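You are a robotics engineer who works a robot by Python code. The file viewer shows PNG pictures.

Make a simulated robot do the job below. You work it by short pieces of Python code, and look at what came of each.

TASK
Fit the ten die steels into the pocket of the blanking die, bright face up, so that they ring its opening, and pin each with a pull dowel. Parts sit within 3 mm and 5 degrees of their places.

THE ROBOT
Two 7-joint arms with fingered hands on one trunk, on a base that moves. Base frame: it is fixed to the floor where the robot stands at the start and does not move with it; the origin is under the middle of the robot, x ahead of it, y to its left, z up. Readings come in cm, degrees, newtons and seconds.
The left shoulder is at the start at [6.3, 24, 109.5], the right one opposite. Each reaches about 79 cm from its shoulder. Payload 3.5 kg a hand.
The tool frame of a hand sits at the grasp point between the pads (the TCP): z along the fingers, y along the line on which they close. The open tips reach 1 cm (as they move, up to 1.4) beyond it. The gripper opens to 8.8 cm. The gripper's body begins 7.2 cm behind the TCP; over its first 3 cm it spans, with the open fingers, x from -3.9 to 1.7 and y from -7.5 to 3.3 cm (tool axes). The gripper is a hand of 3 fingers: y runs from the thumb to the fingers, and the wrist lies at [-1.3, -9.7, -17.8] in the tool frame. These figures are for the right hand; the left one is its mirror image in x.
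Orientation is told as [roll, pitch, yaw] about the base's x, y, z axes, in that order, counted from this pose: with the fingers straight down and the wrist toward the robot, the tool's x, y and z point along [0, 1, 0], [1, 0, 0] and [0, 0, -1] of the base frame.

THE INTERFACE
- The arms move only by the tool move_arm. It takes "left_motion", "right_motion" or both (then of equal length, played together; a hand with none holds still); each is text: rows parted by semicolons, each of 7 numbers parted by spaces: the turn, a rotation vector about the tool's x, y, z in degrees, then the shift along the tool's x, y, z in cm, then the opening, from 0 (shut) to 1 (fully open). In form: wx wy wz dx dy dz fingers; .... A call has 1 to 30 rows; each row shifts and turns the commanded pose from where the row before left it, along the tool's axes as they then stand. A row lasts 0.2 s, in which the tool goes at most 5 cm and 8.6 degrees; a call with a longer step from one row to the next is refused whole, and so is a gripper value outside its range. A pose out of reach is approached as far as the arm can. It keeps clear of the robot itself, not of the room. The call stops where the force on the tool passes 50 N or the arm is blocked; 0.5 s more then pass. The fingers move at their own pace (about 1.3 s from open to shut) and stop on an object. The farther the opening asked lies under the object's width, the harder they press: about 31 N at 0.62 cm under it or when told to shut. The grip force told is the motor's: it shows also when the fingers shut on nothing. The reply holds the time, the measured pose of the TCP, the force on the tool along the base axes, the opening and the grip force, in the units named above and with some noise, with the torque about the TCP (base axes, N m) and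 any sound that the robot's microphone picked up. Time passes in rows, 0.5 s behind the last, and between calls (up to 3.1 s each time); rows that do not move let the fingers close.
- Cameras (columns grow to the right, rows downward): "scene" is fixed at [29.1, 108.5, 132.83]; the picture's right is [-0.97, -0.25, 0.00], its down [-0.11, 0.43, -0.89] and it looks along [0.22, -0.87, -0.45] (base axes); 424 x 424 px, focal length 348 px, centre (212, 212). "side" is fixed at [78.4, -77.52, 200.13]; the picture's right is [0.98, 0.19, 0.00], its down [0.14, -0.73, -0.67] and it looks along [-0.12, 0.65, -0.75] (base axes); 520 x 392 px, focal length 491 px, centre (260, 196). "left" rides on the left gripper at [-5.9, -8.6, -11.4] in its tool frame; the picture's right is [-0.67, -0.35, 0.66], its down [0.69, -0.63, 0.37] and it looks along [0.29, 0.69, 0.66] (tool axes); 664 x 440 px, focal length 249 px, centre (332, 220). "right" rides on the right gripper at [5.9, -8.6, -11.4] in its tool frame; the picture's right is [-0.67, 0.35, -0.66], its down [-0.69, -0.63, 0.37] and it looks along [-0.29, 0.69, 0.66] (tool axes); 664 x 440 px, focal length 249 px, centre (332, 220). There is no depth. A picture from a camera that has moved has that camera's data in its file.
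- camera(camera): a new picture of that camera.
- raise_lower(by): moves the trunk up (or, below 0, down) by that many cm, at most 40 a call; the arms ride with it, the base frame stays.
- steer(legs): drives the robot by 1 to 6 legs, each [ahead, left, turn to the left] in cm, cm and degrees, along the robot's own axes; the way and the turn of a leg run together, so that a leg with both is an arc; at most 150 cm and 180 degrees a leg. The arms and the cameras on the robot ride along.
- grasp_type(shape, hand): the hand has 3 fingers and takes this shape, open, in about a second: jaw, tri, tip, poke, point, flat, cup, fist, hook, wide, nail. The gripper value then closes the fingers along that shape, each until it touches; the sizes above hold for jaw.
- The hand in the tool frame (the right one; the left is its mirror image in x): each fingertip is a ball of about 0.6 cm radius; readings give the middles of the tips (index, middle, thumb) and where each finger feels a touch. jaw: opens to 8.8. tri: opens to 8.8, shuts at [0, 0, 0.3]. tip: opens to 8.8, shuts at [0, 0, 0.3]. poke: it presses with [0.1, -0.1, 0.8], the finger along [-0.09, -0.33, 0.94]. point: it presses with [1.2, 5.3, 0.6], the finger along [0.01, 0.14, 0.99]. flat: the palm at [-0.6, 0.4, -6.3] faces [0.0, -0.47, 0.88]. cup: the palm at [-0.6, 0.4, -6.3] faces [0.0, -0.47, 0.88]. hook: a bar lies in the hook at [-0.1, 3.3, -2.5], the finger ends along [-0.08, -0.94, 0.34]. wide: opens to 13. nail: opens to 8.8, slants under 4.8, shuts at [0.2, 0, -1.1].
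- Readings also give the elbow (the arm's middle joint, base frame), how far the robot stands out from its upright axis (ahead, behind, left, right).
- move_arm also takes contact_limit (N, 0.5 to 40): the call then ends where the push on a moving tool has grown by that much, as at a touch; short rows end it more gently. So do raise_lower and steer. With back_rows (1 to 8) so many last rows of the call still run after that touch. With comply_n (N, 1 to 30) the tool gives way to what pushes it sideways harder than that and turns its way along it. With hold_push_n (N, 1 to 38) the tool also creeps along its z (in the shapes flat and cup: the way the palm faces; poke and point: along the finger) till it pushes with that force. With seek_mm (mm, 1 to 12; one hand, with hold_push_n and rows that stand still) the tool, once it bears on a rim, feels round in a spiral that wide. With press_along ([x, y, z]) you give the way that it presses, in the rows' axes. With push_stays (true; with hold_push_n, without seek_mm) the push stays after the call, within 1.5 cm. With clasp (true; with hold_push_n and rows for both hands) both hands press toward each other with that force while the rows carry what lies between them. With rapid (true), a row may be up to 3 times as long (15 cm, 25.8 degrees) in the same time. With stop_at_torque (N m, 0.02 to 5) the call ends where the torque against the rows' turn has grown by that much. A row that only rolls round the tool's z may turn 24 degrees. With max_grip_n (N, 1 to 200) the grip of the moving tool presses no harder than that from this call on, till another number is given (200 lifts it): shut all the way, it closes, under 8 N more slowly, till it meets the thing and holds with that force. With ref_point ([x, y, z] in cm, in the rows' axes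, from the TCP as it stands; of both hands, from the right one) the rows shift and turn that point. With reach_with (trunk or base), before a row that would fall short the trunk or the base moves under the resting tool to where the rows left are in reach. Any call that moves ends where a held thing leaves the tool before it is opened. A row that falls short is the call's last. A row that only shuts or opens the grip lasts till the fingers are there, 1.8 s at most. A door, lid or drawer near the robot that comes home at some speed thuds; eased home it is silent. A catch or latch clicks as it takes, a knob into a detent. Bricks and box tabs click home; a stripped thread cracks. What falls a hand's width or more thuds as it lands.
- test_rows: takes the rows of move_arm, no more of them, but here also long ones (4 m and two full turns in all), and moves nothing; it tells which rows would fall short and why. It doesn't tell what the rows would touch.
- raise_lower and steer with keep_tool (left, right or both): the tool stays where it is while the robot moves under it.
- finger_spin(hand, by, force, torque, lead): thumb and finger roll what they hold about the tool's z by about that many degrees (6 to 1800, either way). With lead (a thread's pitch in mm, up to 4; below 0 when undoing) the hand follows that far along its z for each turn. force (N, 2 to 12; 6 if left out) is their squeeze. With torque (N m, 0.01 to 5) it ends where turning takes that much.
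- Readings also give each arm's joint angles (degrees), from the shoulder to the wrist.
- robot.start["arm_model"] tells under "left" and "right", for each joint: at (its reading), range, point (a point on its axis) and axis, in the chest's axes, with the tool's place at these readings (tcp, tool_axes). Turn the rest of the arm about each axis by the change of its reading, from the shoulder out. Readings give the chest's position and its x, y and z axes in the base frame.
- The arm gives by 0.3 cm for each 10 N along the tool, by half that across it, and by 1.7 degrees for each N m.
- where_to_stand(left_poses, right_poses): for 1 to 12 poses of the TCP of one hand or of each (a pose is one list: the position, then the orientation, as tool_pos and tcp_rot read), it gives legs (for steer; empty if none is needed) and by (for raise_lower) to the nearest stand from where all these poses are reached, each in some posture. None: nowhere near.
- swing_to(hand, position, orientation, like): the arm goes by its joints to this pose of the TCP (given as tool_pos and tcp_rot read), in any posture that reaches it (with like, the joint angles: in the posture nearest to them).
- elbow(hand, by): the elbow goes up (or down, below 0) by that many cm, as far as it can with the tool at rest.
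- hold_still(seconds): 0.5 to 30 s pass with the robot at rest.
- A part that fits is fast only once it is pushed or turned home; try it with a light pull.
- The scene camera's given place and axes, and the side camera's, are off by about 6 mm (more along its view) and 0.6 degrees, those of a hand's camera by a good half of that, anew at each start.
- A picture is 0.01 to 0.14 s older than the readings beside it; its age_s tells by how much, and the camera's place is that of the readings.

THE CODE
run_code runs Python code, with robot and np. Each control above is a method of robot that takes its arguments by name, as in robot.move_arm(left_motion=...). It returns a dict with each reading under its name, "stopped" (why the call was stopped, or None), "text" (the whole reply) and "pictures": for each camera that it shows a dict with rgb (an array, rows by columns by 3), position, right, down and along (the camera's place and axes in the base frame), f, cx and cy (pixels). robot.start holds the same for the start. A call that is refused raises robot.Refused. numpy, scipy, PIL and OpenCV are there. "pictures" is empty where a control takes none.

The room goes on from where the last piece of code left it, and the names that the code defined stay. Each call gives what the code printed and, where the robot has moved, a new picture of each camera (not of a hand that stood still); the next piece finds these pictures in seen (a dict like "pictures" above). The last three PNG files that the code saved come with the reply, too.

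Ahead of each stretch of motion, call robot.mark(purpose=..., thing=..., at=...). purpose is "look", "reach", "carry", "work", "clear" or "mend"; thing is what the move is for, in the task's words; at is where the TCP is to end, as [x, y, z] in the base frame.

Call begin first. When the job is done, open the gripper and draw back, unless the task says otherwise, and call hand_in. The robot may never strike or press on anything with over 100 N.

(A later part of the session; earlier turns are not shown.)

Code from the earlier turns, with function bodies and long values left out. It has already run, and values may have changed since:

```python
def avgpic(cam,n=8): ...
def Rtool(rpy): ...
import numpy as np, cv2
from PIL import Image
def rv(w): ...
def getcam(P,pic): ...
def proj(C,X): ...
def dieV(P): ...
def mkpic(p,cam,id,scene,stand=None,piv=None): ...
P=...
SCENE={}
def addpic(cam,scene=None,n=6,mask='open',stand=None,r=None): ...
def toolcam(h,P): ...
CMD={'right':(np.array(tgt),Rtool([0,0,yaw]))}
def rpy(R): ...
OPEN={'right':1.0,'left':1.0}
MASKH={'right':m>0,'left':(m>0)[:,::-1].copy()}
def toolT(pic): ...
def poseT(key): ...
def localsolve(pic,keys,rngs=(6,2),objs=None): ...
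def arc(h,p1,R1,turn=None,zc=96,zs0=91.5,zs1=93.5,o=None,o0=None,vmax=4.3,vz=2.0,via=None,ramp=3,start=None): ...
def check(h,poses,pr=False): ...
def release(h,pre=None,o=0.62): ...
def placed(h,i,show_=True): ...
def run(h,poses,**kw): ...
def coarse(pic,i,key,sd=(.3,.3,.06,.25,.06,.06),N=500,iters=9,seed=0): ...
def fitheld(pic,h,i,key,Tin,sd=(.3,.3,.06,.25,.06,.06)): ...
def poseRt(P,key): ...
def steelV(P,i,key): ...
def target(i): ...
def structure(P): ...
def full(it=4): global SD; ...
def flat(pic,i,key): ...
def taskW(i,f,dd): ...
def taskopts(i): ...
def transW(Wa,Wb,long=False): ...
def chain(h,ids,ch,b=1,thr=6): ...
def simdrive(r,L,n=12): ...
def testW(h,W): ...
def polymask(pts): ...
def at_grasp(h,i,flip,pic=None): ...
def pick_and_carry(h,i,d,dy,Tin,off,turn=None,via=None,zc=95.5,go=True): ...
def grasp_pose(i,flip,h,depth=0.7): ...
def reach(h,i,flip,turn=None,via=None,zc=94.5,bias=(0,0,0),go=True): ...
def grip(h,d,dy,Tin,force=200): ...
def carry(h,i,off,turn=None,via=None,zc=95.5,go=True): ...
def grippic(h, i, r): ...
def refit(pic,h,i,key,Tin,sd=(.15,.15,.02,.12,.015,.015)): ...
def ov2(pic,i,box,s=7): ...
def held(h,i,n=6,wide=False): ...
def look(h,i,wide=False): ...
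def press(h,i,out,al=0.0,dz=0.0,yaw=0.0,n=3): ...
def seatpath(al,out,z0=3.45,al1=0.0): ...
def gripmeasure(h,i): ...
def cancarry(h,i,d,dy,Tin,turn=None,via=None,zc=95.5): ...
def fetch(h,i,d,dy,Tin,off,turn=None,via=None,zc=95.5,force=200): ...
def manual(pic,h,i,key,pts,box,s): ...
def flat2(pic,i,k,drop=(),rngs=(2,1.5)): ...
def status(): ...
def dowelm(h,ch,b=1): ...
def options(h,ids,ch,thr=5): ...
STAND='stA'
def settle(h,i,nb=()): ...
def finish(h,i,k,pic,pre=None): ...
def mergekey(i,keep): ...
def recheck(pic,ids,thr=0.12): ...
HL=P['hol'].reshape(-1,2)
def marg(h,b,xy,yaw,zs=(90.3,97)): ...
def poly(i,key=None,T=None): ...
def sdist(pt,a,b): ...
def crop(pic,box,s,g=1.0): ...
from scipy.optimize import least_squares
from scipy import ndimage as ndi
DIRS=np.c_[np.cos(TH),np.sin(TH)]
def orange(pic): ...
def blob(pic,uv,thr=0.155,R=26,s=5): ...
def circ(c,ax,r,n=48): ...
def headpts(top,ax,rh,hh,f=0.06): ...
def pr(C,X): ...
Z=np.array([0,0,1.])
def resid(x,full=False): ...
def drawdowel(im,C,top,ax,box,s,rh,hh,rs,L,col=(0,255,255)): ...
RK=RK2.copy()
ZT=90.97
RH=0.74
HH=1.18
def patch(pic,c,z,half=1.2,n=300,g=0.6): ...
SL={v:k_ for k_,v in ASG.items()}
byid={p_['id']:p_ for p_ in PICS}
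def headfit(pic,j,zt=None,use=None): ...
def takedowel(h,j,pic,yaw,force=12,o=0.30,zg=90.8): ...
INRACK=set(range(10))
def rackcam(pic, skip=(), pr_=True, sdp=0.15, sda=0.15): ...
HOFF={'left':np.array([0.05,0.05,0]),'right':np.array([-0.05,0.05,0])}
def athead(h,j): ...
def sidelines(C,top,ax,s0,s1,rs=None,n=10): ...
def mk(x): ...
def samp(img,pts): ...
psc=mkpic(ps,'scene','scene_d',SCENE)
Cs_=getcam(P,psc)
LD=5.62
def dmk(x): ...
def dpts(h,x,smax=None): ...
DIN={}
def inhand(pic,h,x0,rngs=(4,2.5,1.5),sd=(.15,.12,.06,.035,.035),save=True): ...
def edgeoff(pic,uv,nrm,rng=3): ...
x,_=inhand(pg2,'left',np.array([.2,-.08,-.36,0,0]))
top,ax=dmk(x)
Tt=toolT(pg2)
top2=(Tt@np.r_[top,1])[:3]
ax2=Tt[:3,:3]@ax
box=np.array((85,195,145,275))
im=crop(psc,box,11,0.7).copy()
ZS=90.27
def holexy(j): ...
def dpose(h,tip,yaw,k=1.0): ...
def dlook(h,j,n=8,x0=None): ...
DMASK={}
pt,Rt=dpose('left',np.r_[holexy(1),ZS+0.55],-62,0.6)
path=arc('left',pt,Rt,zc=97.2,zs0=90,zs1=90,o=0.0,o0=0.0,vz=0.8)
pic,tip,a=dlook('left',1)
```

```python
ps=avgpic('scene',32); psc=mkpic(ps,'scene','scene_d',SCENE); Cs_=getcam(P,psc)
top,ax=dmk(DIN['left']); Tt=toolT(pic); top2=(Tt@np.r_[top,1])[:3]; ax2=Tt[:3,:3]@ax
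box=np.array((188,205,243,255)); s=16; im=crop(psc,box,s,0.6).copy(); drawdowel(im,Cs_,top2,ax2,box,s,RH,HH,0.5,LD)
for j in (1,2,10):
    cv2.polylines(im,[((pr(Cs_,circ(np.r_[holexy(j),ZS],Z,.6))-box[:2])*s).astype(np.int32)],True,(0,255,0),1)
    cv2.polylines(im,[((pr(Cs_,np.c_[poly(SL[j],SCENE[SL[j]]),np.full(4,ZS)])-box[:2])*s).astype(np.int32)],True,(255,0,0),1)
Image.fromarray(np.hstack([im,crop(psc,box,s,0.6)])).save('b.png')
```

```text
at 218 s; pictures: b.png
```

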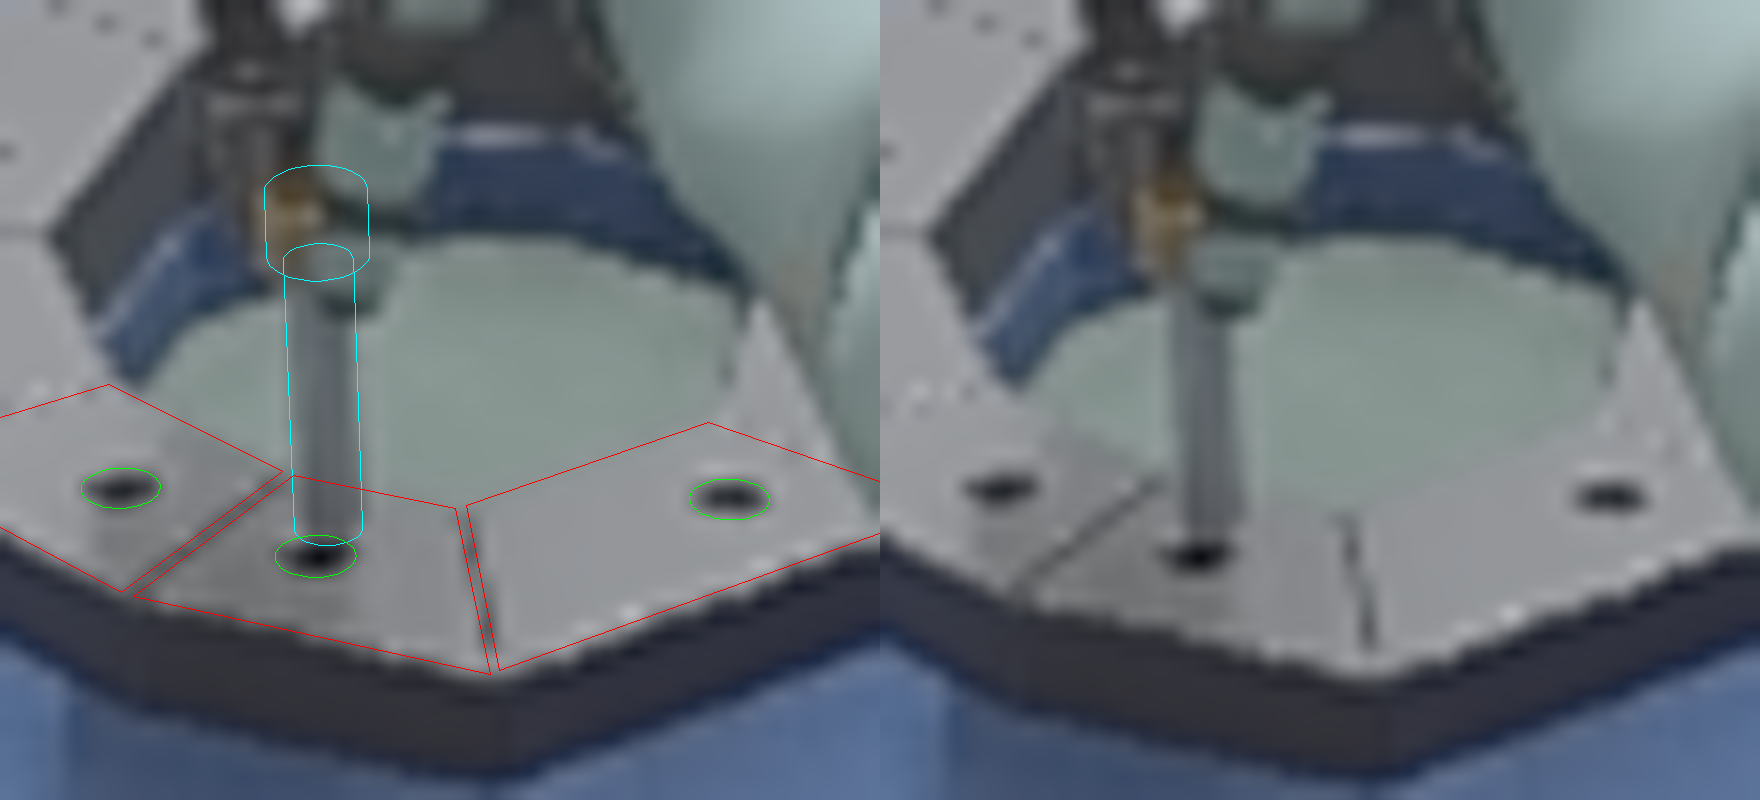

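```python
def dcmd(h,tip,a,goal,k=1.0):
    p,R=CMD[h]; D=rv(np.cross(a,Z)*k); return np.array(goal)+D@(p-tip),D@R
def dinsert(h,j,tip,a,lim=7,k=0.8,zs=(0.4,0.1,-0.2,-0.65,-1.15,-1.65,-2.15,-2.6,-2.95,-3.25,-3.6,-4.0,-4.3)):
    s,f=holexy(j),HL[j-1]; poses=[]
    for z in zs:
        w=np.clip((-z-1)/2,0,1)*0.8; poses.append((*dcmd(h,tip,a,np.r_[s+(f-s)*w,ZS+z],k),0.0))
    robot.mark(purpose='carry',thing='pull dowel',at=poses[-1][0].tolist()); return run(h,poses,contact_limit=lim)
p_before=CMD['left'][0].copy(); tip_before=tip.copy()
r=dinsert('left',1,tip,a); print(r['text'][-400:])
print('tip z now ~',round(tip[2]+r['left_tool_pos'][2]-pic['tool'][0][2]-ZS,2))
```

```text
t=221.4 stopped=stopped in row 13 (left hand): the force on the tool changed by as much as was asked; the commanded pose now lies on the row's line, as far along as the tool got
 left: pos [47.55, 40.27, 91.44] rot [1.7, -2.2, -62.1] F [-0.9, -0.1, 2.3] T [0.03, 0.03, -0.02] open 0.82 grip 12.1 q [32.0, 57.2, -40.2, 121.5, -131.6, 67.0, 150.7] elb [23.89, 71.08, 107.15]
 {'left_touch': [[-0.56, 0.42, 0.38], [0.45, 0.72, 0.26], [0.01, -0.84, 0.34]], "left joints allow a turn about the tool's z of": [270.0, -20.0], 'stopped in row 13 (left hand)': "the force on the tool changed by as much as was asked; the commanded pose now lies on the row's line, as far along as the tool got"}
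left (down, up): [-29.2, 16.3]
robot x, y, heading: [9.38, 22.73, 4.4]
stands out: [66.3, 24.5, 54.2, 44.3]
chest position: [9.06, 22.78, 121.71]
chest axes: [[0.9942, 0.0775, -0.0742], [-0.0777, 0.997, -0.0003], [0.0739, 0.0061, 0.9972]]
stopped in row 13 (left hand): the force on the tool changed by as much as was asked; the commanded pose now lies on the row's line, as far along as the tool got
tip z now ~ -3.98
at 221 s; pictures: scene, left, side
```

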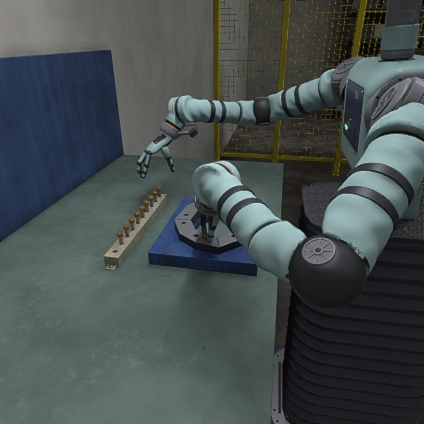

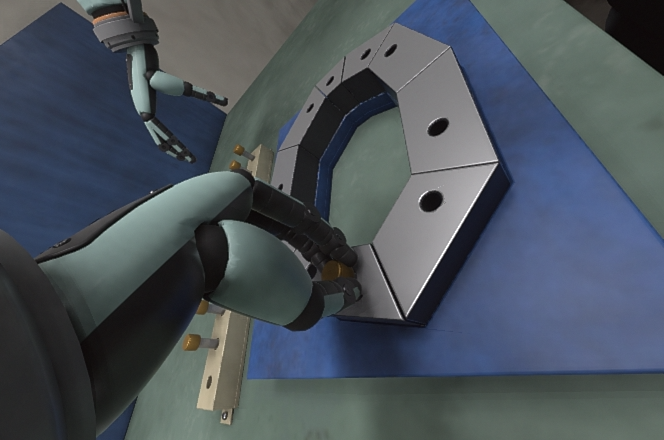

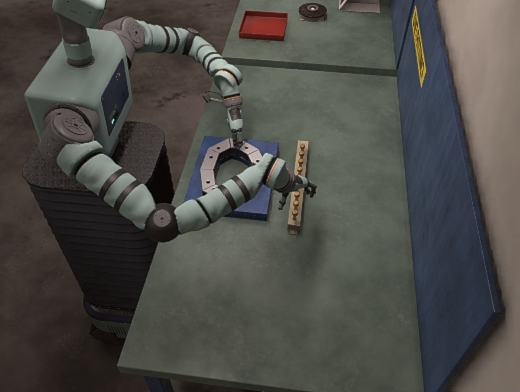

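```python
pic=addpic('left',stand=STAND,mask=DMASK['left'],n=8); localsolve(pic,[],(5,2)); Tt=toolT(pic); print(np.round(Tt[:3,3],2),np.round(CMD['left'][0],2))
def headat(pic,j,z0=91.8,dirs=None,sdxy=0.05):
    C=getcam(P,pic); x0=np.r_[holexy(j)*.5+HL[j-1]*.5,z0]; b_=blob(pic,pr(C,x0-[0,0,.5])[0])
    if b_ is None: return None
    sel=np.ones(24,bool) if dirs is None else dirs
    f_=lambda x:np.r_[((pr(C,headpts(x,Z,0.72,1.14))@DIRS.T).max(0)-b_)[sel]/.8,(x[:2]-x0[:2])/sdxy]
    s_=least_squares(f_,x0,loss='soft_l1'); print('dowel',j,'head top above steel',round(s_.x[2]-ZS,2),'xy',np.round(s_.x[:2]-x0[:2],2),'res',round(np.abs(f_(s_.x)[:-2]).max()*.8,1)); return s_.x
hx=headat(pic,1,dirs=DIRS[:,1]<-0.2)
box=np.array((300,230,400,320)); im=crop(pic,box,8,0.6).copy(); drawdowel(im,getcam(P,pic),hx,Z,box,8,RH,HH,.49,hx[2]-ZS); 
p_=byid['right56']; C=getcam(P,p_); v=np.r_[HL[1],87.2]-C['c']; print('view',np.round(v,1),'tan',np.hypot(*v[:2])/-v[2])
ims=[patch(p_,HL[1],z,g=.45,n=360) for z in (86.2,85.8)]
Image.fromarray(np.hstack([im,np.vstack(ims)])).save('a.png')
```

```text
left cam in tool [ -5.91  -8.63 -11.33] [-0.67  -0.348  0.656  0.684 -0.631  0.365  0.287  0.693  0.661]
[47.62 40.32 91.39] [47.84 40.23 91.45]
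dowel 1 head top above steel 1.57 xy [0.02 0.01] res 1.1
view [  2.9   4.1 -17.4] tan 0.28872634203827985
at 221 s; pictures: a.png
```

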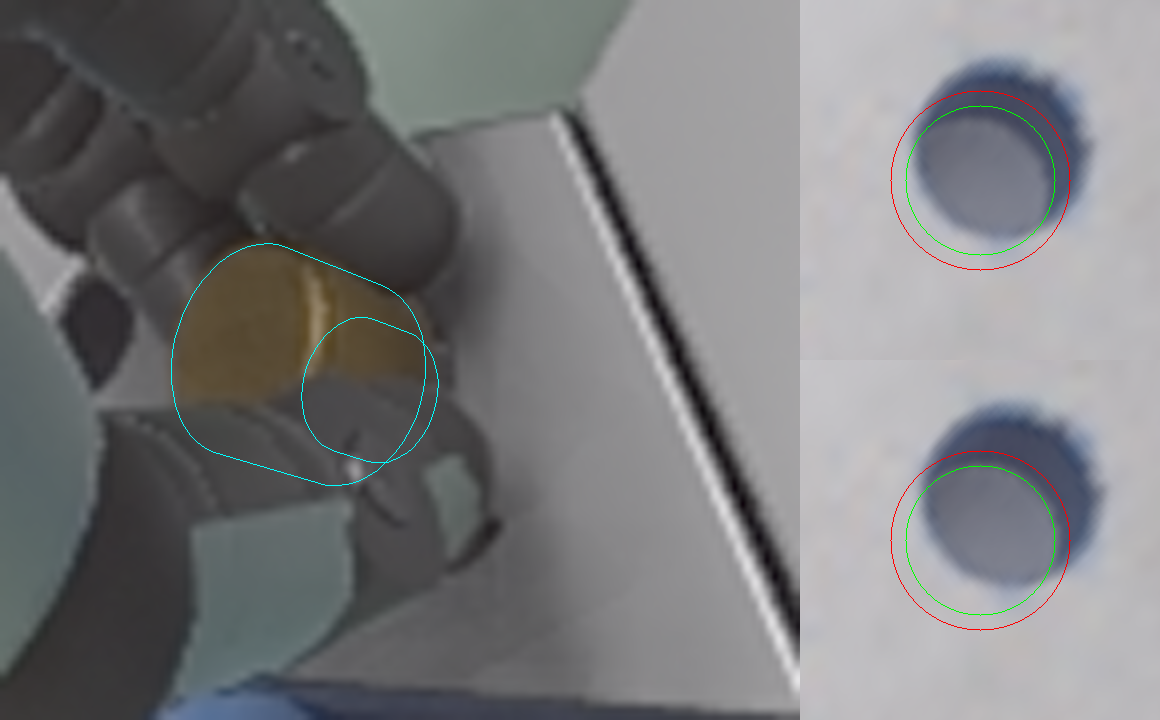

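```python
p,R=CMD['left']; robot.mark(purpose='work',thing='pull dowel',at=(p-[0,0,.35]).tolist())
r=run('left',[(p-[0,0,z],R,0.0) for z in (.15,.3,.45,.6,.6,.6)],contact_limit=16)
pic=addpic('left',stand=STAND,mask=DMASK['left'],n=8); localsolve(pic,[],(5,2)); Tt=toolT(pic); print(np.round(Tt[:3,3],2),np.round(CMD['left'][0],2))
hx=headat(pic,1,dirs=DIRS[:,1]<-0.2); print(r['left_fingertips'])
box=np.array((300,230,400,320)); im=crop(pic,box,8,0.6).copy(); drawdowel(im,getcam(P,pic),hx,Z,box,8,RH,HH,.49,hx[2]-ZS); Image.fromarray(im).save('a.png')
```

```text
t=222.8 stopped=None
 left: pos [47.54, 40.29, 91.4] rot [1.8, -2.1, -62.0] F [-0.6, 0.5, 14.7] T [0.15, 0.15, -0.02] open 0.91 grip 11.7 q [32.2, 57.1, -40.3, 121.2, -131.6, 67.1, 150.5] elb [24.09, 70.95, 107.55]
 {'left_mean force': [-0.9, 1.56, 13.88], 'left_touch': [[-0.54, 0.36, 0.27], [0.67, 0.74, 0.31], [-0.09, -1.12, 0.58]], 'right_mean force': [0.22, -0.17, 0.21], "left joints allow a turn about the tool's z of": [270.0, -20.0]}
left cam in tool [ -5.87  -8.47 -11.35] [-0.67  -0.349  0.655  0.685 -0.631  0.365  0.286  0.693  0.662]
[47.62 40.34 91.34] [47.84 40.23 90.85]
dowel 1 head top above steel 1.55 xy [0.02 0.02] res 1.1
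[[-0.79, 0.56, 0.34], [0.68, 0.97, 0.29], [-0.06, -1.11, 0.19]]
at 223 s; pictures: scene, side, a.png
```

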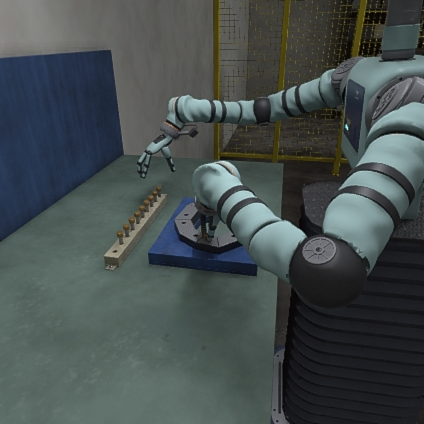

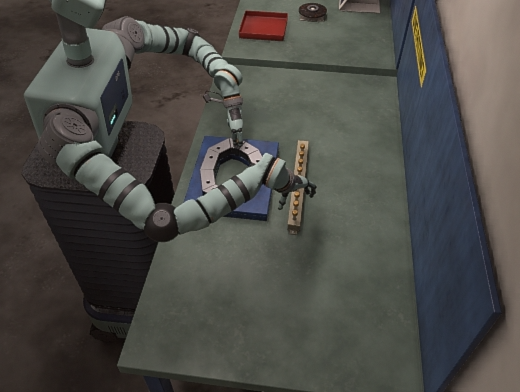

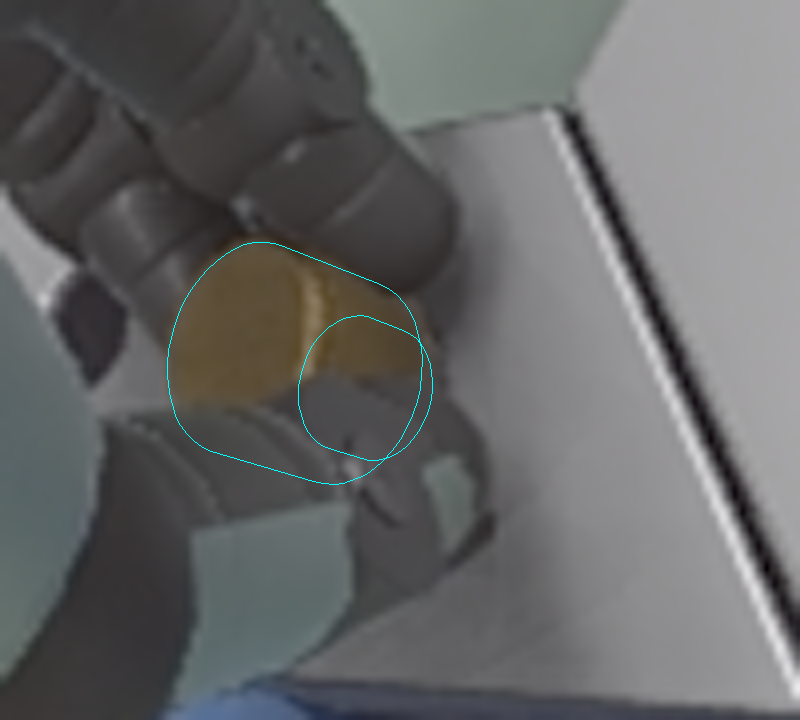

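```python
def wall(pic,a,b,z0=84.5,z1=88.7,ppc=100,g=0.55):
    L=np.linalg.norm(b-a); n=int(L*ppc); m=int((z1-z0)*ppc); s=np.linspace(0,1,n); z=np.linspace(z1,z0,m)
    W=np.concatenate([np.broadcast_to((a+(b-a)*s[:,None])[None],(m,n,2)),np.broadcast_to(z[:,None,None],(m,n,1))],-1)
    uv=proj(getcam(P,pic),W.reshape(-1,3)).reshape(m,n,2); im=(np.clip(samp(pic['img'],uv)/255,0,1)**g*255).astype(np.uint8).copy()
    for zz in np.arange(85,88.6,.5):
        y=int((z1-zz)*ppc); cv2.line(im,(0,y),(25,y),(255,255,0),1); cv2.putText(im,f'{zz}',(28,y+4),0,.4,(255,255,0),1)
    return im
inn=P['inn'].reshape(-1,2); print(np.round(inn,1),P['rect'])
V=dieV(P); print(type(V),np.round(V[-8:],1))
pw=pic; 
ims=[wall(pw,inn[4],inn[4]+(inn[5]-inn[4])/np.linalg.norm(inn[5]-inn[4])*3.5),wall(pw,inn[3],inn[3]+(inn[4]-inn[3])/np.linalg.norm(inn[4]-inn[3])*3.5),wall(byid['right75'],inn[0],inn[0]+(inn[1]-inn[0])/np.linalg.norm(inn[1]-inn[0])*3.5),wall(byid['right56'],inn[2],inn[2]+(inn[3]-inn[2])/np.linalg.norm(inn[3]-inn[2])*3.5)]
Image.fromarray(np.hstack(ims)).save('a.png')
```

```text
[[46.  38.5]
 [48.7 38.1]
 [52.2 36.2]
 [54.7 31.7]
 [54.3 24.7]
 [50.4 20.4]
 [48.3 20.2]
 [45.2 21.4]
 [43.  27.4]
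 [43.  35.1]] [35.26840035 44.7342566  60.73428094 46.15781348 62.51149274 14.31096139 37.00393442 12.81289132]
<class 'numpy.ndarray'> [[35.3 44.7 88.2]
 [60.7 46.2 88.2]
 [62.5 14.3 88.2]
 [37.  12.8 88.2]
 [35.3 44.7 84.9]
 [60.7 46.2 84.9]
 [62.5 14.3 84.9]
 [37.  12.8 84.9]]
at 223 s; pictures: a.png
```

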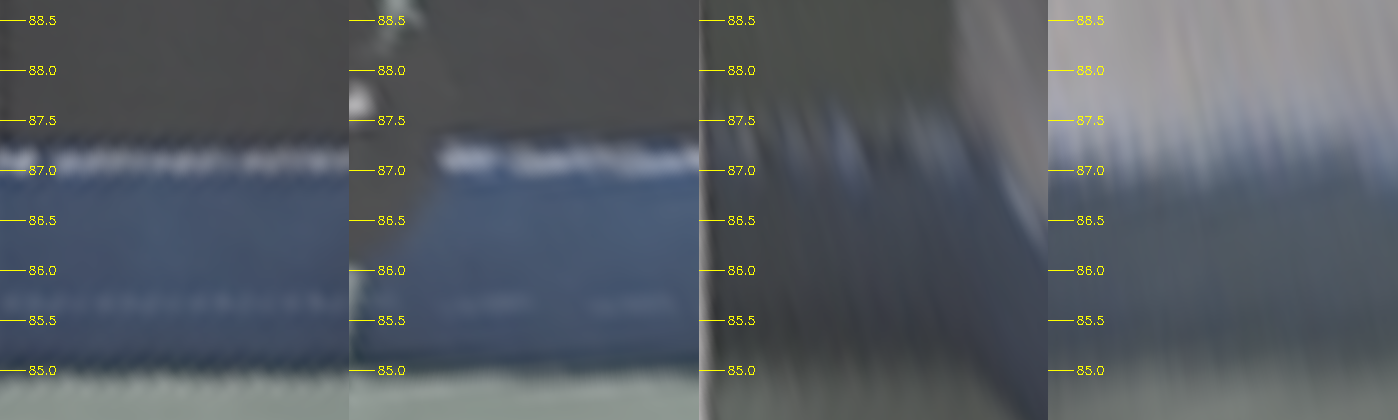

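```python
p,R=CMD['left']; pn=p+[-0.1,0,0.65]; robot.mark(purpose='clear',thing='pull dowel',at=pn.tolist())
r=run('left',[(pn,R,0.0),(pn,R,0.28)])
pic=addpic('left',stand=STAND,mask=DMASK['left'],n=8); localsolve(pic,[],(5,2)); Tt=toolT(pic); print(np.round(Tt[:3,3],2),np.round(CMD['left'][0],2))
hx=headat(pic,1,dirs=DIRS[:,1]<0.2); print(r['left_fingertips'])
box=np.array((300,230,400,320)); im=crop(pic,box,8,0.6).copy(); drawdowel(im,getcam(P,pic),hx,Z,box,8,RH,HH,.49,hx[2]-ZS); Image.fromarray(im).save('a.png')
```

```text
t=224.5 stopped=None
 left: pos [47.61, 40.32, 91.4] rot [1.7, -2.2, -62.0] F [0.3, 0.6, 0.7] T [0.01, 0.03, 0.03] open 2.77 grip 0.0 q [32.0, 57.2, -40.0, 121.4, -131.5, 67.1, 150.6] elb [23.8, 70.92, 107.27]
 {'left_touch': [None, None, [-0.32, -2.55, 1.03]], "left joints allow a turn about the tool's z of": [270.0, -20.0]}
left cam in tool [ -5.95  -8.59 -11.44] [-0.669 -0.348  0.657  0.686 -0.628  0.366  0.285  0.696  0.659]
[47.68 40.37 91.44] [47.74 40.23 91.5 ]
dowel 1 head top above steel 1.25 xy [0.04 0.07] res 1.2
[[-0.8, 1.78, 0.31], [0.67, 1.78, 0.3], [0.04, -2.18, 0.21]]
at 224 s; pictures: scene, left, side, a.png
```

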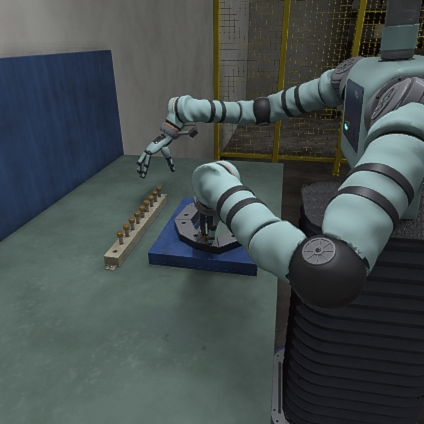

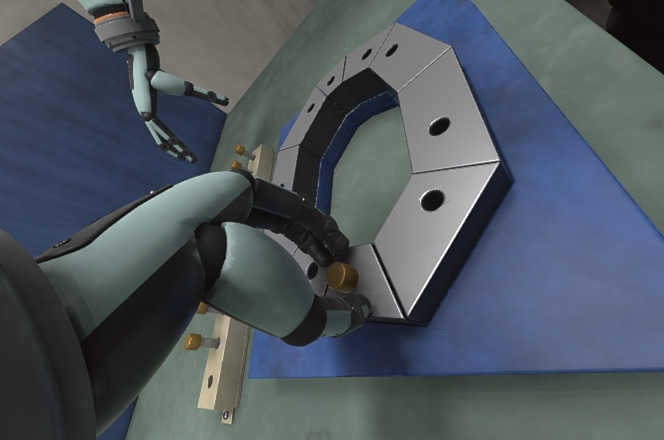

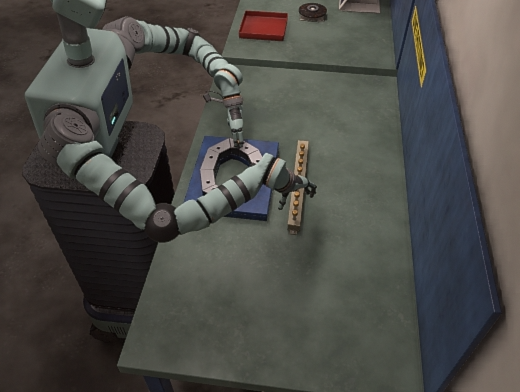

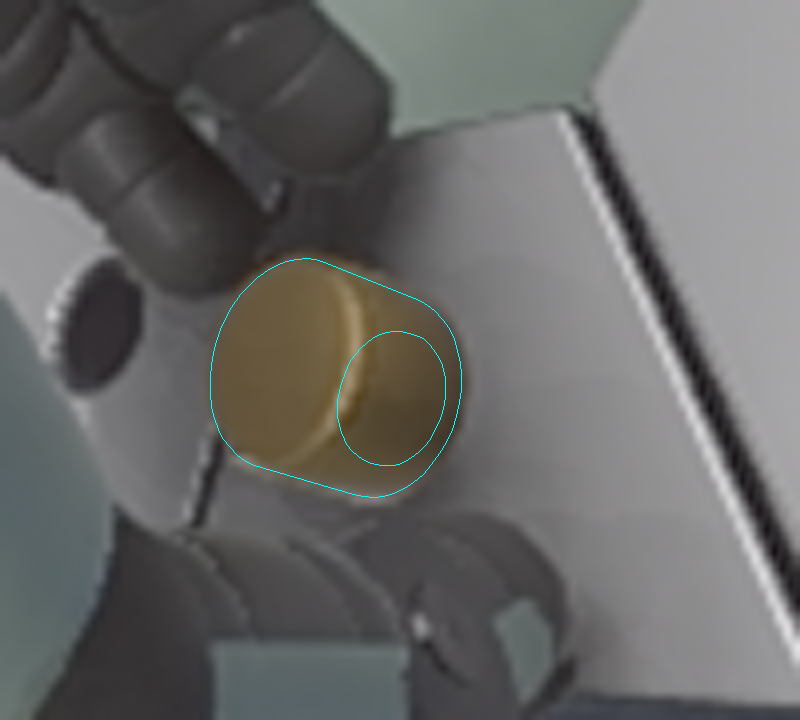

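```python
DONE={1:hx}
def obstacles(skip=None):
    return [(RK[j],ZT,f'p{j+1}') for j in INRACK if j!=skip]+[(v[:2],ZS+1.25,f'h{j}') for j,v in DONE.items()]
def clearance(h,path,hold,skip=None):
    p0,R0=CMD[h]; pts=[(p0,R0,OPEN[h])]+list(path); worst={}; sg=1 if h=='right' else -1
    for (a,Ra,oa),(b,Rb,ob) in zip(pts[:-1],pts[1:]):
        for s in np.linspace(0.2,1,5):
            p=a+(b-a)*s; R=Rb; w=max(1.1,max(oa,ob)*4.4+.58)
            balls=[((.65*sg,w,.3),.6),((-.76*sg,w,.3),.6),((0,-w,.3),.62),((0,-w-.35,.55),.55),((.65*sg,w+.7,-.7),.65),((-.76*sg,w+.7,-.7),.65),((0,-w-.6,-.7),.75)]
            if hold: balls+=[((0,0,z),.5) for z in (5.2,4.5,3.5,2.5)]
            for c,r_ in balls:
                q=p+R@np.array(c)
                for xy,zt,nm in obstacles(skip):
                    d=np.hypot(max(np.linalg.norm(q[:2]-xy)-RH,0),max(q[2]-zt,0))-r_
                    worst[nm]=min(worst.get(nm,9),d)
    w={k_:round(v,2) for k_,v in worst.items() if v<0.9}; print('clearance',w); return min(worst.values()) if worst else 9
BIAS={'left':np.array([.12,-.12,0]),'right':np.array([0,0,0.])}
ZG=90.97
def toreach(h,j,yaw,o=0.32,go=True,zc=94.0):
    Rg=Rtool([0,0,yaw]); pg=np.r_[RK[j],ZG]-Rg@HOFF[h]
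    path=arc(h,pg+BIAS[h],Rg,zc=zc,zs0=92.9,zs1=92.9,o=o,o0=OPEN[h],vz=1.4)
    c=clearance(h,path,False,skip=None); ok=check(h,path,pr=not go)
    if ok and c>0.2 and go:
        robot.mark(purpose='reach',thing='pull dowel',at=pg.tolist()); r=run(h,path); return athead(h,j)
toreach('left',1,-46,go=False)
```

```text
clearance {'p2': np.float64(0.51), 'p3': np.float64(0.44), 'h1': np.float64(0.23)}
[47.7 40.2 92.7] [  1.8  -2.2 -62. ] 0.28
[48.7 40.4 94. ] [  1.8  -2.1 -61.3] 0.32
[51.3 40.7 94. ] [  1.5  -1.8 -59.4] 0.32
[54.8 41.2 94. ] [  1.2  -1.5 -56.7] 0.32
[58.5 41.7 94. ] [  0.9  -1.1 -54. ] 0.32
[62.1 42.2 94. ] [  0.6  -0.7 -51.3] 0.32
[65.7 42.6 94. ] [  0.3  -0.4 -48.6] 0.32
[68.3 43.  93.6] [  0.1  -0.1 -46.7] 0.32
[69.2 43.1 92.5] [  0.   0. -46.] 0.32
[69.2 43.1 91.4] [  0.   0. -46.] 0.32
[69.2 43.1 91. ] [  0.   0. -46.] 0.32
11 rows: every row is in reach
at 224 s; pictures: scene, side
```

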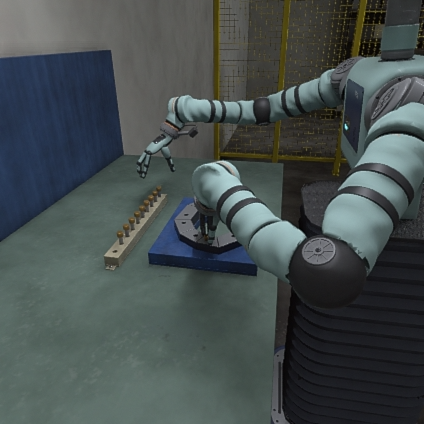

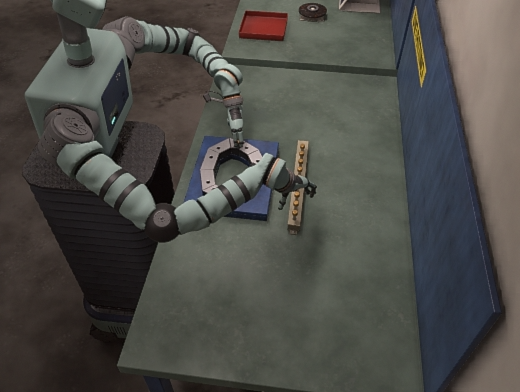

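```python
def toreach(h,j,yaw,o=0.32,go=True,zc=94.2):
    Rg=Rtool([0,0,yaw]); pg=np.r_[RK[j],ZG]-Rg@HOFF[h]; pc=pg+BIAS[h]
    path=arc(h,pc+[0,0,2.2],Rg,zc=zc,zs0=93.0,zs1=90,o=o,o0=OPEN[h],vz=1.5)+[(pc+[0,0,z],Rg,o) for z in (1.3,.45,0)]
    c=clearance(h,path,False,skip=None); ok=check(h,path,pr=not go)
    if ok and c>0.15 and go:
        robot.mark(purpose='reach',thing='pull dowel',at=pg.tolist()); r=run(h,path); out=athead(h,j); print('cmd-vis',np.round(CMD[h][0]-toolT(out[0])[:3,3],2)); return out
pic,q,q0=toreach('left',1,-46)
```

```text
clearance {'p2': np.float64(0.51), 'p3': np.float64(0.44), 'h1': np.float64(0.23)}
12 rows: every row is in reach
t=227.2 stopped=None
 left: pos [69.13, 43.05, 90.95] rot [-0.1, 0.0, -46.2] F [0.3, -0.1, 0.1] T [-0.03, 0.0, -0.01] open 2.73 grip 0.0 q [56.5, 36.8, -41.9, 66.4, -124.8, 68.1, 136.3] elb [36.06, 61.2, 109.5]
 {"left joints allow a turn about the tool's z of": [40.0, -30.0]}
left cam in tool [ -5.85  -8.44 -11.44] [-0.669 -0.349  0.656  0.687 -0.629  0.365  0.285  0.695  0.66 ]
pic [-0.12  0.2  -0.06] -> [-0.07  0.19 -0.08] [-0.07  0.   -0.03] [(3, np.float64(0.8)), (4, np.float64(0.6)), (5, np.float64(0.9)), (6, np.float64(0.7)), (7, np.float64(0.9))] tool [69.2  43.15 90.91]
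head 2 [-0.01 -0.03] res 0.8
head top in tool [-0.01 -0.06 -0.06] by rack [ 0.02 -0.07 -0.06]
cmd-vis [ 0.01 -0.06  0.06]
at 227 s; pictures: scene, left, side, a.png
```

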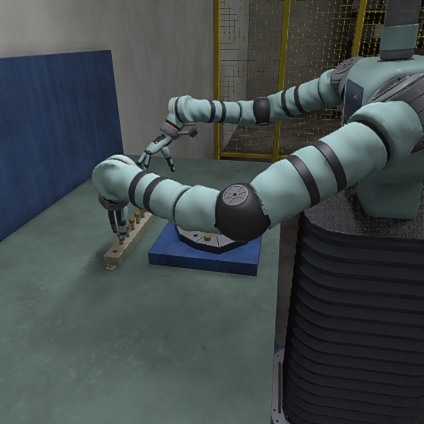

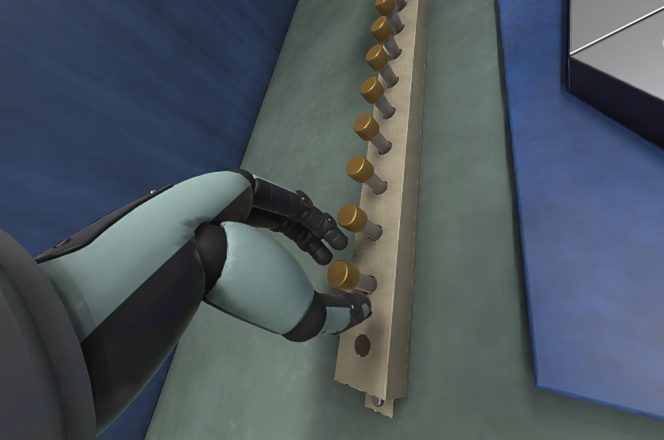

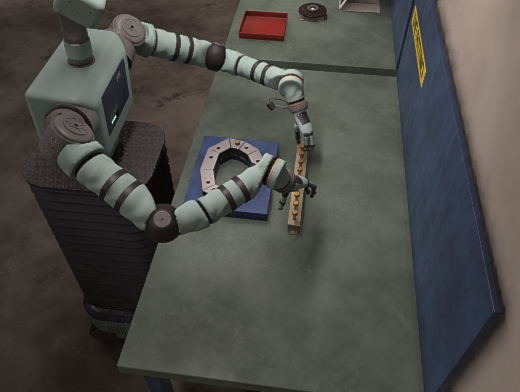

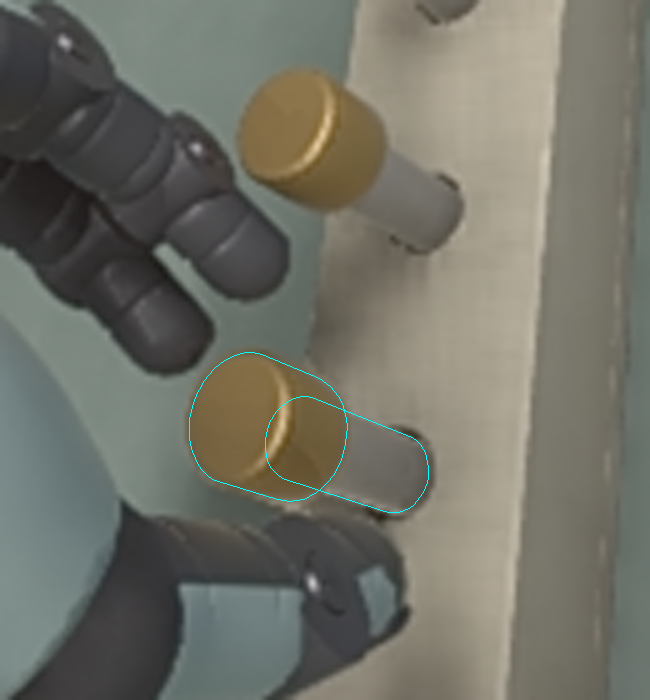

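```python
HOFF={'left':np.array([-0.02,-0.05,0]),'right':np.array([0.0,-0.05,0])}
def pick(h,j,q,force=12):
    p,R=CMD[h]; e=q-HOFF[h]; e[2]=q[2]+0.03; e[np.abs(e)<[.08,.13,.1]]=0; pc=p+R@e
    robot.mark(purpose='reach',thing='pull dowel',at=pc.tolist()); print('correct',np.round(e,2))
    r=run(h,([(pc,R,OPEN[h])] if e.any() else [])+[(pc,R,0.0)],max_grip_n=force); ft=np.array(r[h+'_fingertips']); print(ft.tolist())
    DIN[h]=np.r_[q[:2]-e[:2],q[2]-e[2],0,0]; t=r.get(h+'_touch',[None]*3)
    good=all(x_ is not None for x_ in t) and abs(ft[0,1]-ft[1,1])<0.6
    if not good: print('UNEVEN HOLD')
    return good
def dcarry(h,j,hole,yaw,go=True,zc=97.6,bias=(0,0,0),via=None):
    pt,Rt=dpose(h,np.r_[holexy(hole),ZS+0.6],yaw,0); pt=pt+bias
    path=arc(h,pt+[0,0,1.0],Rt,zc=zc,zs0=94.4,zs1=90,o=0.0,o0=0.0,vz=1.7,via=via)+[(pt+[0,0,.35],Rt,0.0),(pt,Rt,0.0)]
    c=clearance(h,path,True,skip=j); ok=check(h,path,pr=not go)
    if ok and c>0.25 and go:
        INRACK.discard(j); robot.mark(purpose='carry',thing='pull dowel',at=np.r_[holexy(hole),91.4].tolist()); r=run(h,path); return dlook(h,hole)
if pick('left',1,q): out=dcarry('left',1,2,-58,bias=(.2,-.08,0))
```

```text
correct [0. 0. 0.]
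t=228.5 stopped=None
 left: pos [69.14, 43.13, 90.9] rot [-0.1, 0.0, -46.2] F [0.1, -0.1, 1.1] T [-0.03, 0.02, -0.01] open 0.83 grip 8.6 q [56.5, 36.7, -41.9, 66.2, -124.8, 68.1, 136.3] elb [36.06, 61.2, 109.5]
 {'left_mean force': [-0.01, 0.08, 0.28], 'left_touch': [[-0.57, 0.93, 0.32], [0.52, 0.75, 0.27], [-0.11, -0.57, 0.21]], 'right_mean force': [-0.15, -0.16, 0.12], "left joints allow a turn about the tool's z of": [40.0, -30.0]}
[[-0.86, 1.11, 0.44], [0.75, 1.07, 0.31], [0.05, -1.02, 0.21]]
clearance {'p3': np.float64(0.73)}
12 rows: every row is in reach
t=231.3 stopped=None
 left: pos [51.38, 39.15, 96.47] rot [-0.3, 0.0, -57.9] F [-0.9, 1.1, 0.2] T [0.03, -0.01, -0.01] open 0.79 grip 8.1 q [43.2, 54.6, -39.7, 117.0, -130.4, 76.7, 154.6] elb [28.57, 69.37, 109.63]
 {'left_touch': [[-0.61, 0.83, 0.3], [0.53, 0.69, 0.37], [-0.1, -0.62, 0.28]], "left joints allow a turn about the tool's z of": [360.0, -20.0]}
left cam in tool [ -5.92  -8.55 -11.35] [-0.669 -0.347  0.657  0.686 -0.629  0.366  0.286  0.695  0.659]
steel 10 now [0.06 0.05] 0.1 moved 0.02 n 3
in hand top [-0.15  0.18 -0.11] tip [-0.03 -0.02  5.51] tilt [-1.2  2.1] rms [0.55, 0.31, 0.24]
tip-hole [ 0.22 -0.05  0.69] axis [ 0.2 -2.1] steel hole-floor hole [0.09 0.03] pic [-0.02  0.13  0.02] 49 cmd-vis [-0.03 -0.1  -0.03]
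at 231 s; pictures: scene, left, side, a.png
```

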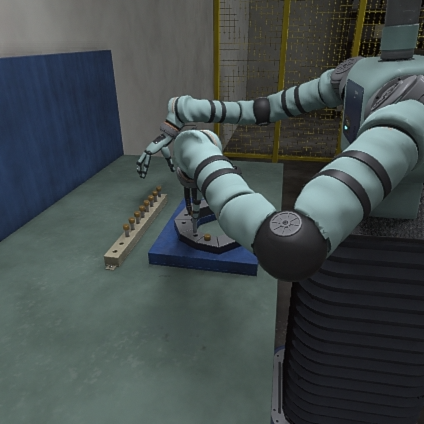

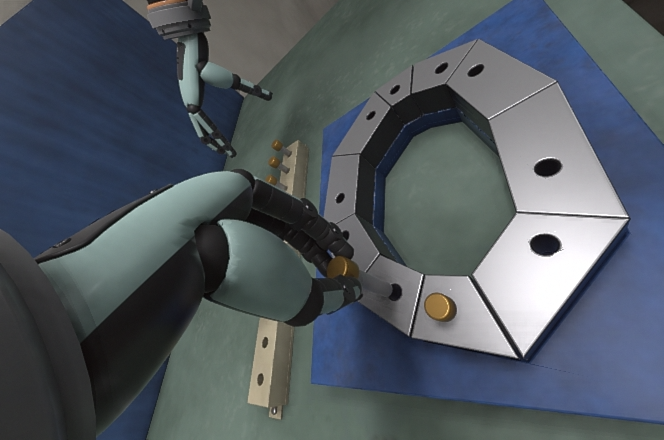

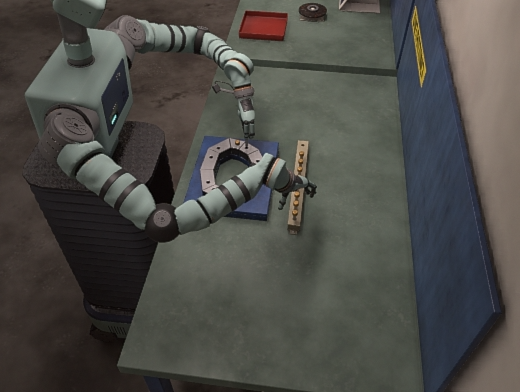

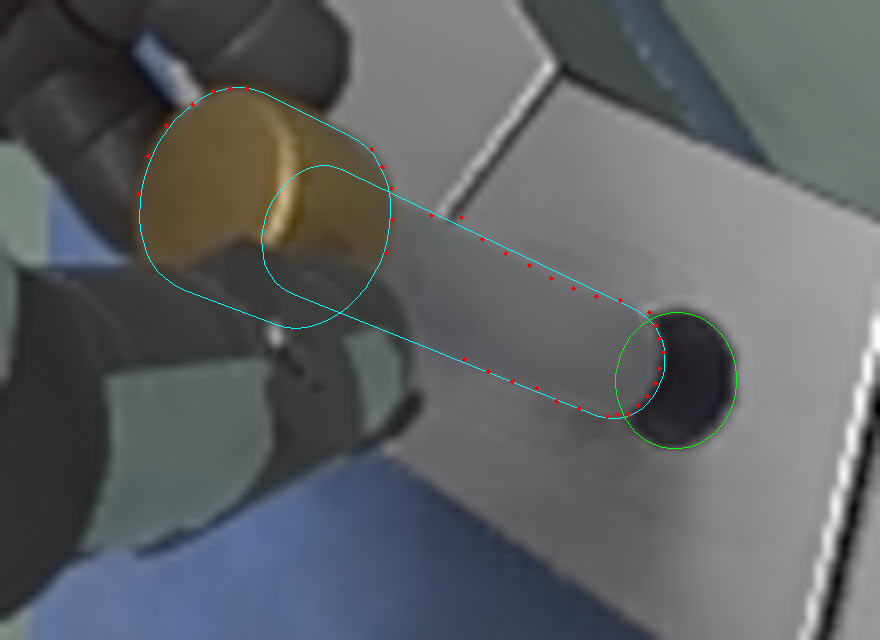

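```python
HOFF={'left':np.array([-0.05,0.1,0]),'right':np.array([0.0,0.1,0])}
ZS_=(0.4,0.1,-0.2,-0.65,-1.15,-1.65,-2.15,-2.6,-2.95,-3.25,-3.6,-4.0,-4.35,-4.65)
def dcheck(h,j,dirs=None):
    pic=addpic(h,stand=STAND,mask=DMASK[h],n=8); localsolve(pic,[],(5,2)); Tt=toolT(pic); print('tool',np.round(Tt[:3,3],2),'cmd',np.round(CMD[h][0],2))
    hx=headat(pic,j,z0=Tt[2,3]+.1,dirs=DIRS[:,1]<-0.2 if dirs is None else dirs)
    box=np.array((300,230,400,320) if h=='left' else (264,230,364,320)); im=crop(pic,box,6,0.6).copy()
    if hx is not None: drawdowel(im,getcam(P,pic),hx,Z,box,6,RH,HH,.49,hx[2]-ZS)
    Image.fromarray(im).save('a.png'); return pic,hx
pic,tip,a=out
r=dinsert('left',2,tip,a,lim=9,zs=ZS_); pic2,hx=dcheck('left',2)
```

```text
t=234.9 stopped=stopped in row 14 (left hand): the force on the tool changed by as much as was asked; the commanded pose now lies on the row's line, as far along as the tool got
 left: pos [50.84, 39.37, 91.44] rot [-0.8, -1.5, -57.9] F [1.2, 0.0, -0.4] T [-0.05, -0.01, 0.04] open 0.79 grip 11.9 q [37.0, 52.9, -41.4, 114.3, -131.5, 69.2, 152.6] elb [26.51, 68.89, 107.1]
 {'left_touch': [[-0.46, 0.8, 0.33], [0.47, 0.79, 0.27], [-0.01, -0.6, 0.28]], "left joints allow a turn about the tool's z of": [290.0, -20.0], 'stopped in row 14 (left hand)': "the force on the tool changed by as much as was asked; the commanded pose now lies on the row's line, as far along as the tool got"}
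left cam in tool [ -5.9   -8.6  -11.37] [-0.67  -0.348  0.656  0.685 -0.63   0.365  0.286  0.694  0.66 ]
tool [50.96 39.47 91.42] cmd [51.05 39.31 91.43]
dowel 2 head top above steel 1.34 xy [-0.01 -0.03] res 0.8
at 235 s; pictures: scene, left, side, a.png
```

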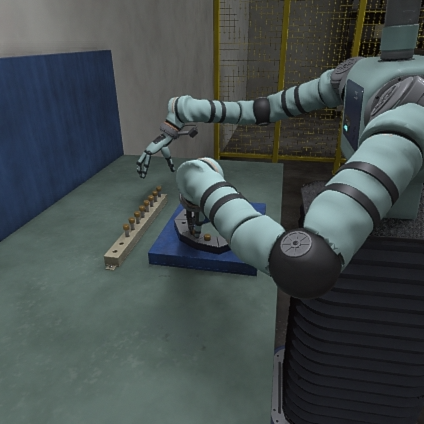

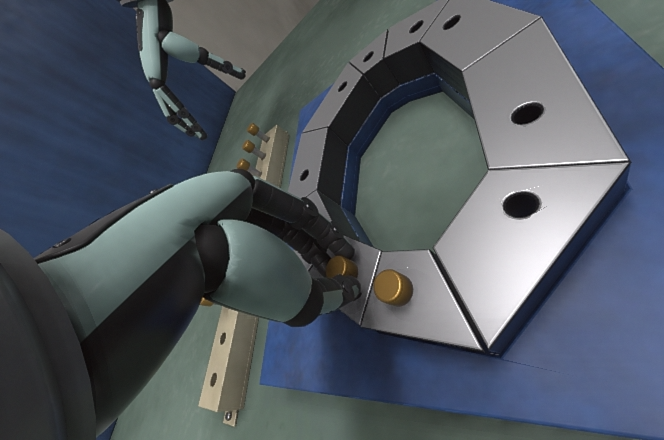

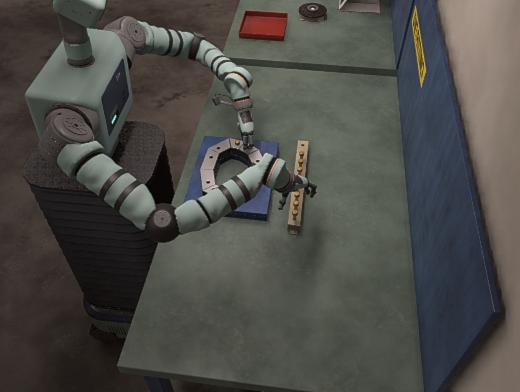

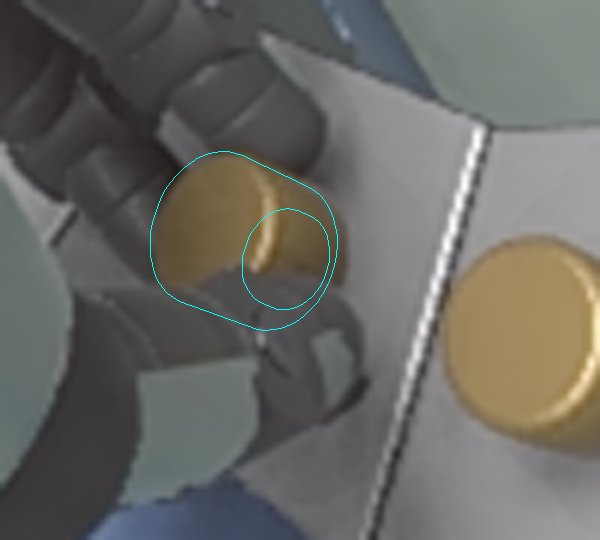

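```python
p,R=CMD['left']; robot.mark(purpose='work',thing='pull dowel',at=(p-[0,0,.05]).tolist())
r=run('left',[(p-[0,0,z],R,0.0) for z in (.25,.5,.65,.65,.65)])
F=np.array(r['left_mean force']); T=np.array(r['left_wrist_torque']); print('acts at (tool)',np.round(np.array([-T[1],T[0],0])/F[2]*100@R,2))
pic2,hx=dcheck('left',2)
r=run('left',[(p+[0,0,z],R,0.0) for z in (-.2,.1,.25,.25,.25)])
pic2,hx=dcheck('left',2)
```

```text
t=235.9 stopped=None
 left: pos [50.87, 39.34, 91.42] rot [-0.7, -1.3, -57.8] F [-0.3, 1.7, 15.6] T [0.13, 0.14, 0.0] open 0.79 grip 11.3 q [37.3, 52.7, -41.6, 113.7, -131.5, 69.3, 152.4] elb [26.75, 69.17, 106.97]
 {'left_mean force': [-0.06, 1.6, 16.24], 'left_touch': [[-0.52, 0.84, 0.25], [0.58, 0.79, 0.44], [-0.28, -1.01, 0.66]], 'right_mean force': [-0.26, 0.05, -0.04], "left joints allow a turn about the tool's z of": [290.0, -20.0]}
acts at (tool) [-0.31 -1.14 -0.03]
left cam in tool [ -5.71  -8.56 -11.45] [-0.669 -0.351  0.655  0.687 -0.628  0.365  0.283  0.695  0.661]
tool [51.   39.44 91.41] cmd [51.05 39.31 90.78]
dowel 2 head top above steel 1.33 xy [-0.01 -0.04] res 1.1
t=237.0 stopped=None
 left: pos [50.94, 39.4, 91.51] rot [-0.8, -1.5, -57.9] F [0.6, -0.1, -0.3] T [-0.01, 0.03, 0.01] open 0.75 grip 11.6 q [37.1, 52.9, -41.3, 114.4, -131.6, 69.5, 152.6] elb [26.73, 69.12, 106.87]
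 {'left_mean force': [1.12, -0.14, -0.95], 'left_touch': [[-0.47, 0.8, 0.32], [0.46, 0.71, 0.41], [0.06, -0.72, 0.26]], 'right_mean force': [-0.3, 0.04, -0.22], "left joints allow a turn about the tool's z of": [290.0, -20.0]}
left cam in tool [ -5.88  -8.46 -11.38] [-0.669 -0.35   0.655  0.686 -0.629  0.365  0.284  0.694  0.662]
tool [51.   39.42 91.57] cmd [51.05 39.31 91.68]
dowel 2 head top above steel 1.46 xy [-0.02 -0.05] res 0.8
at 237 s; pictures: scene, side, a.png
```

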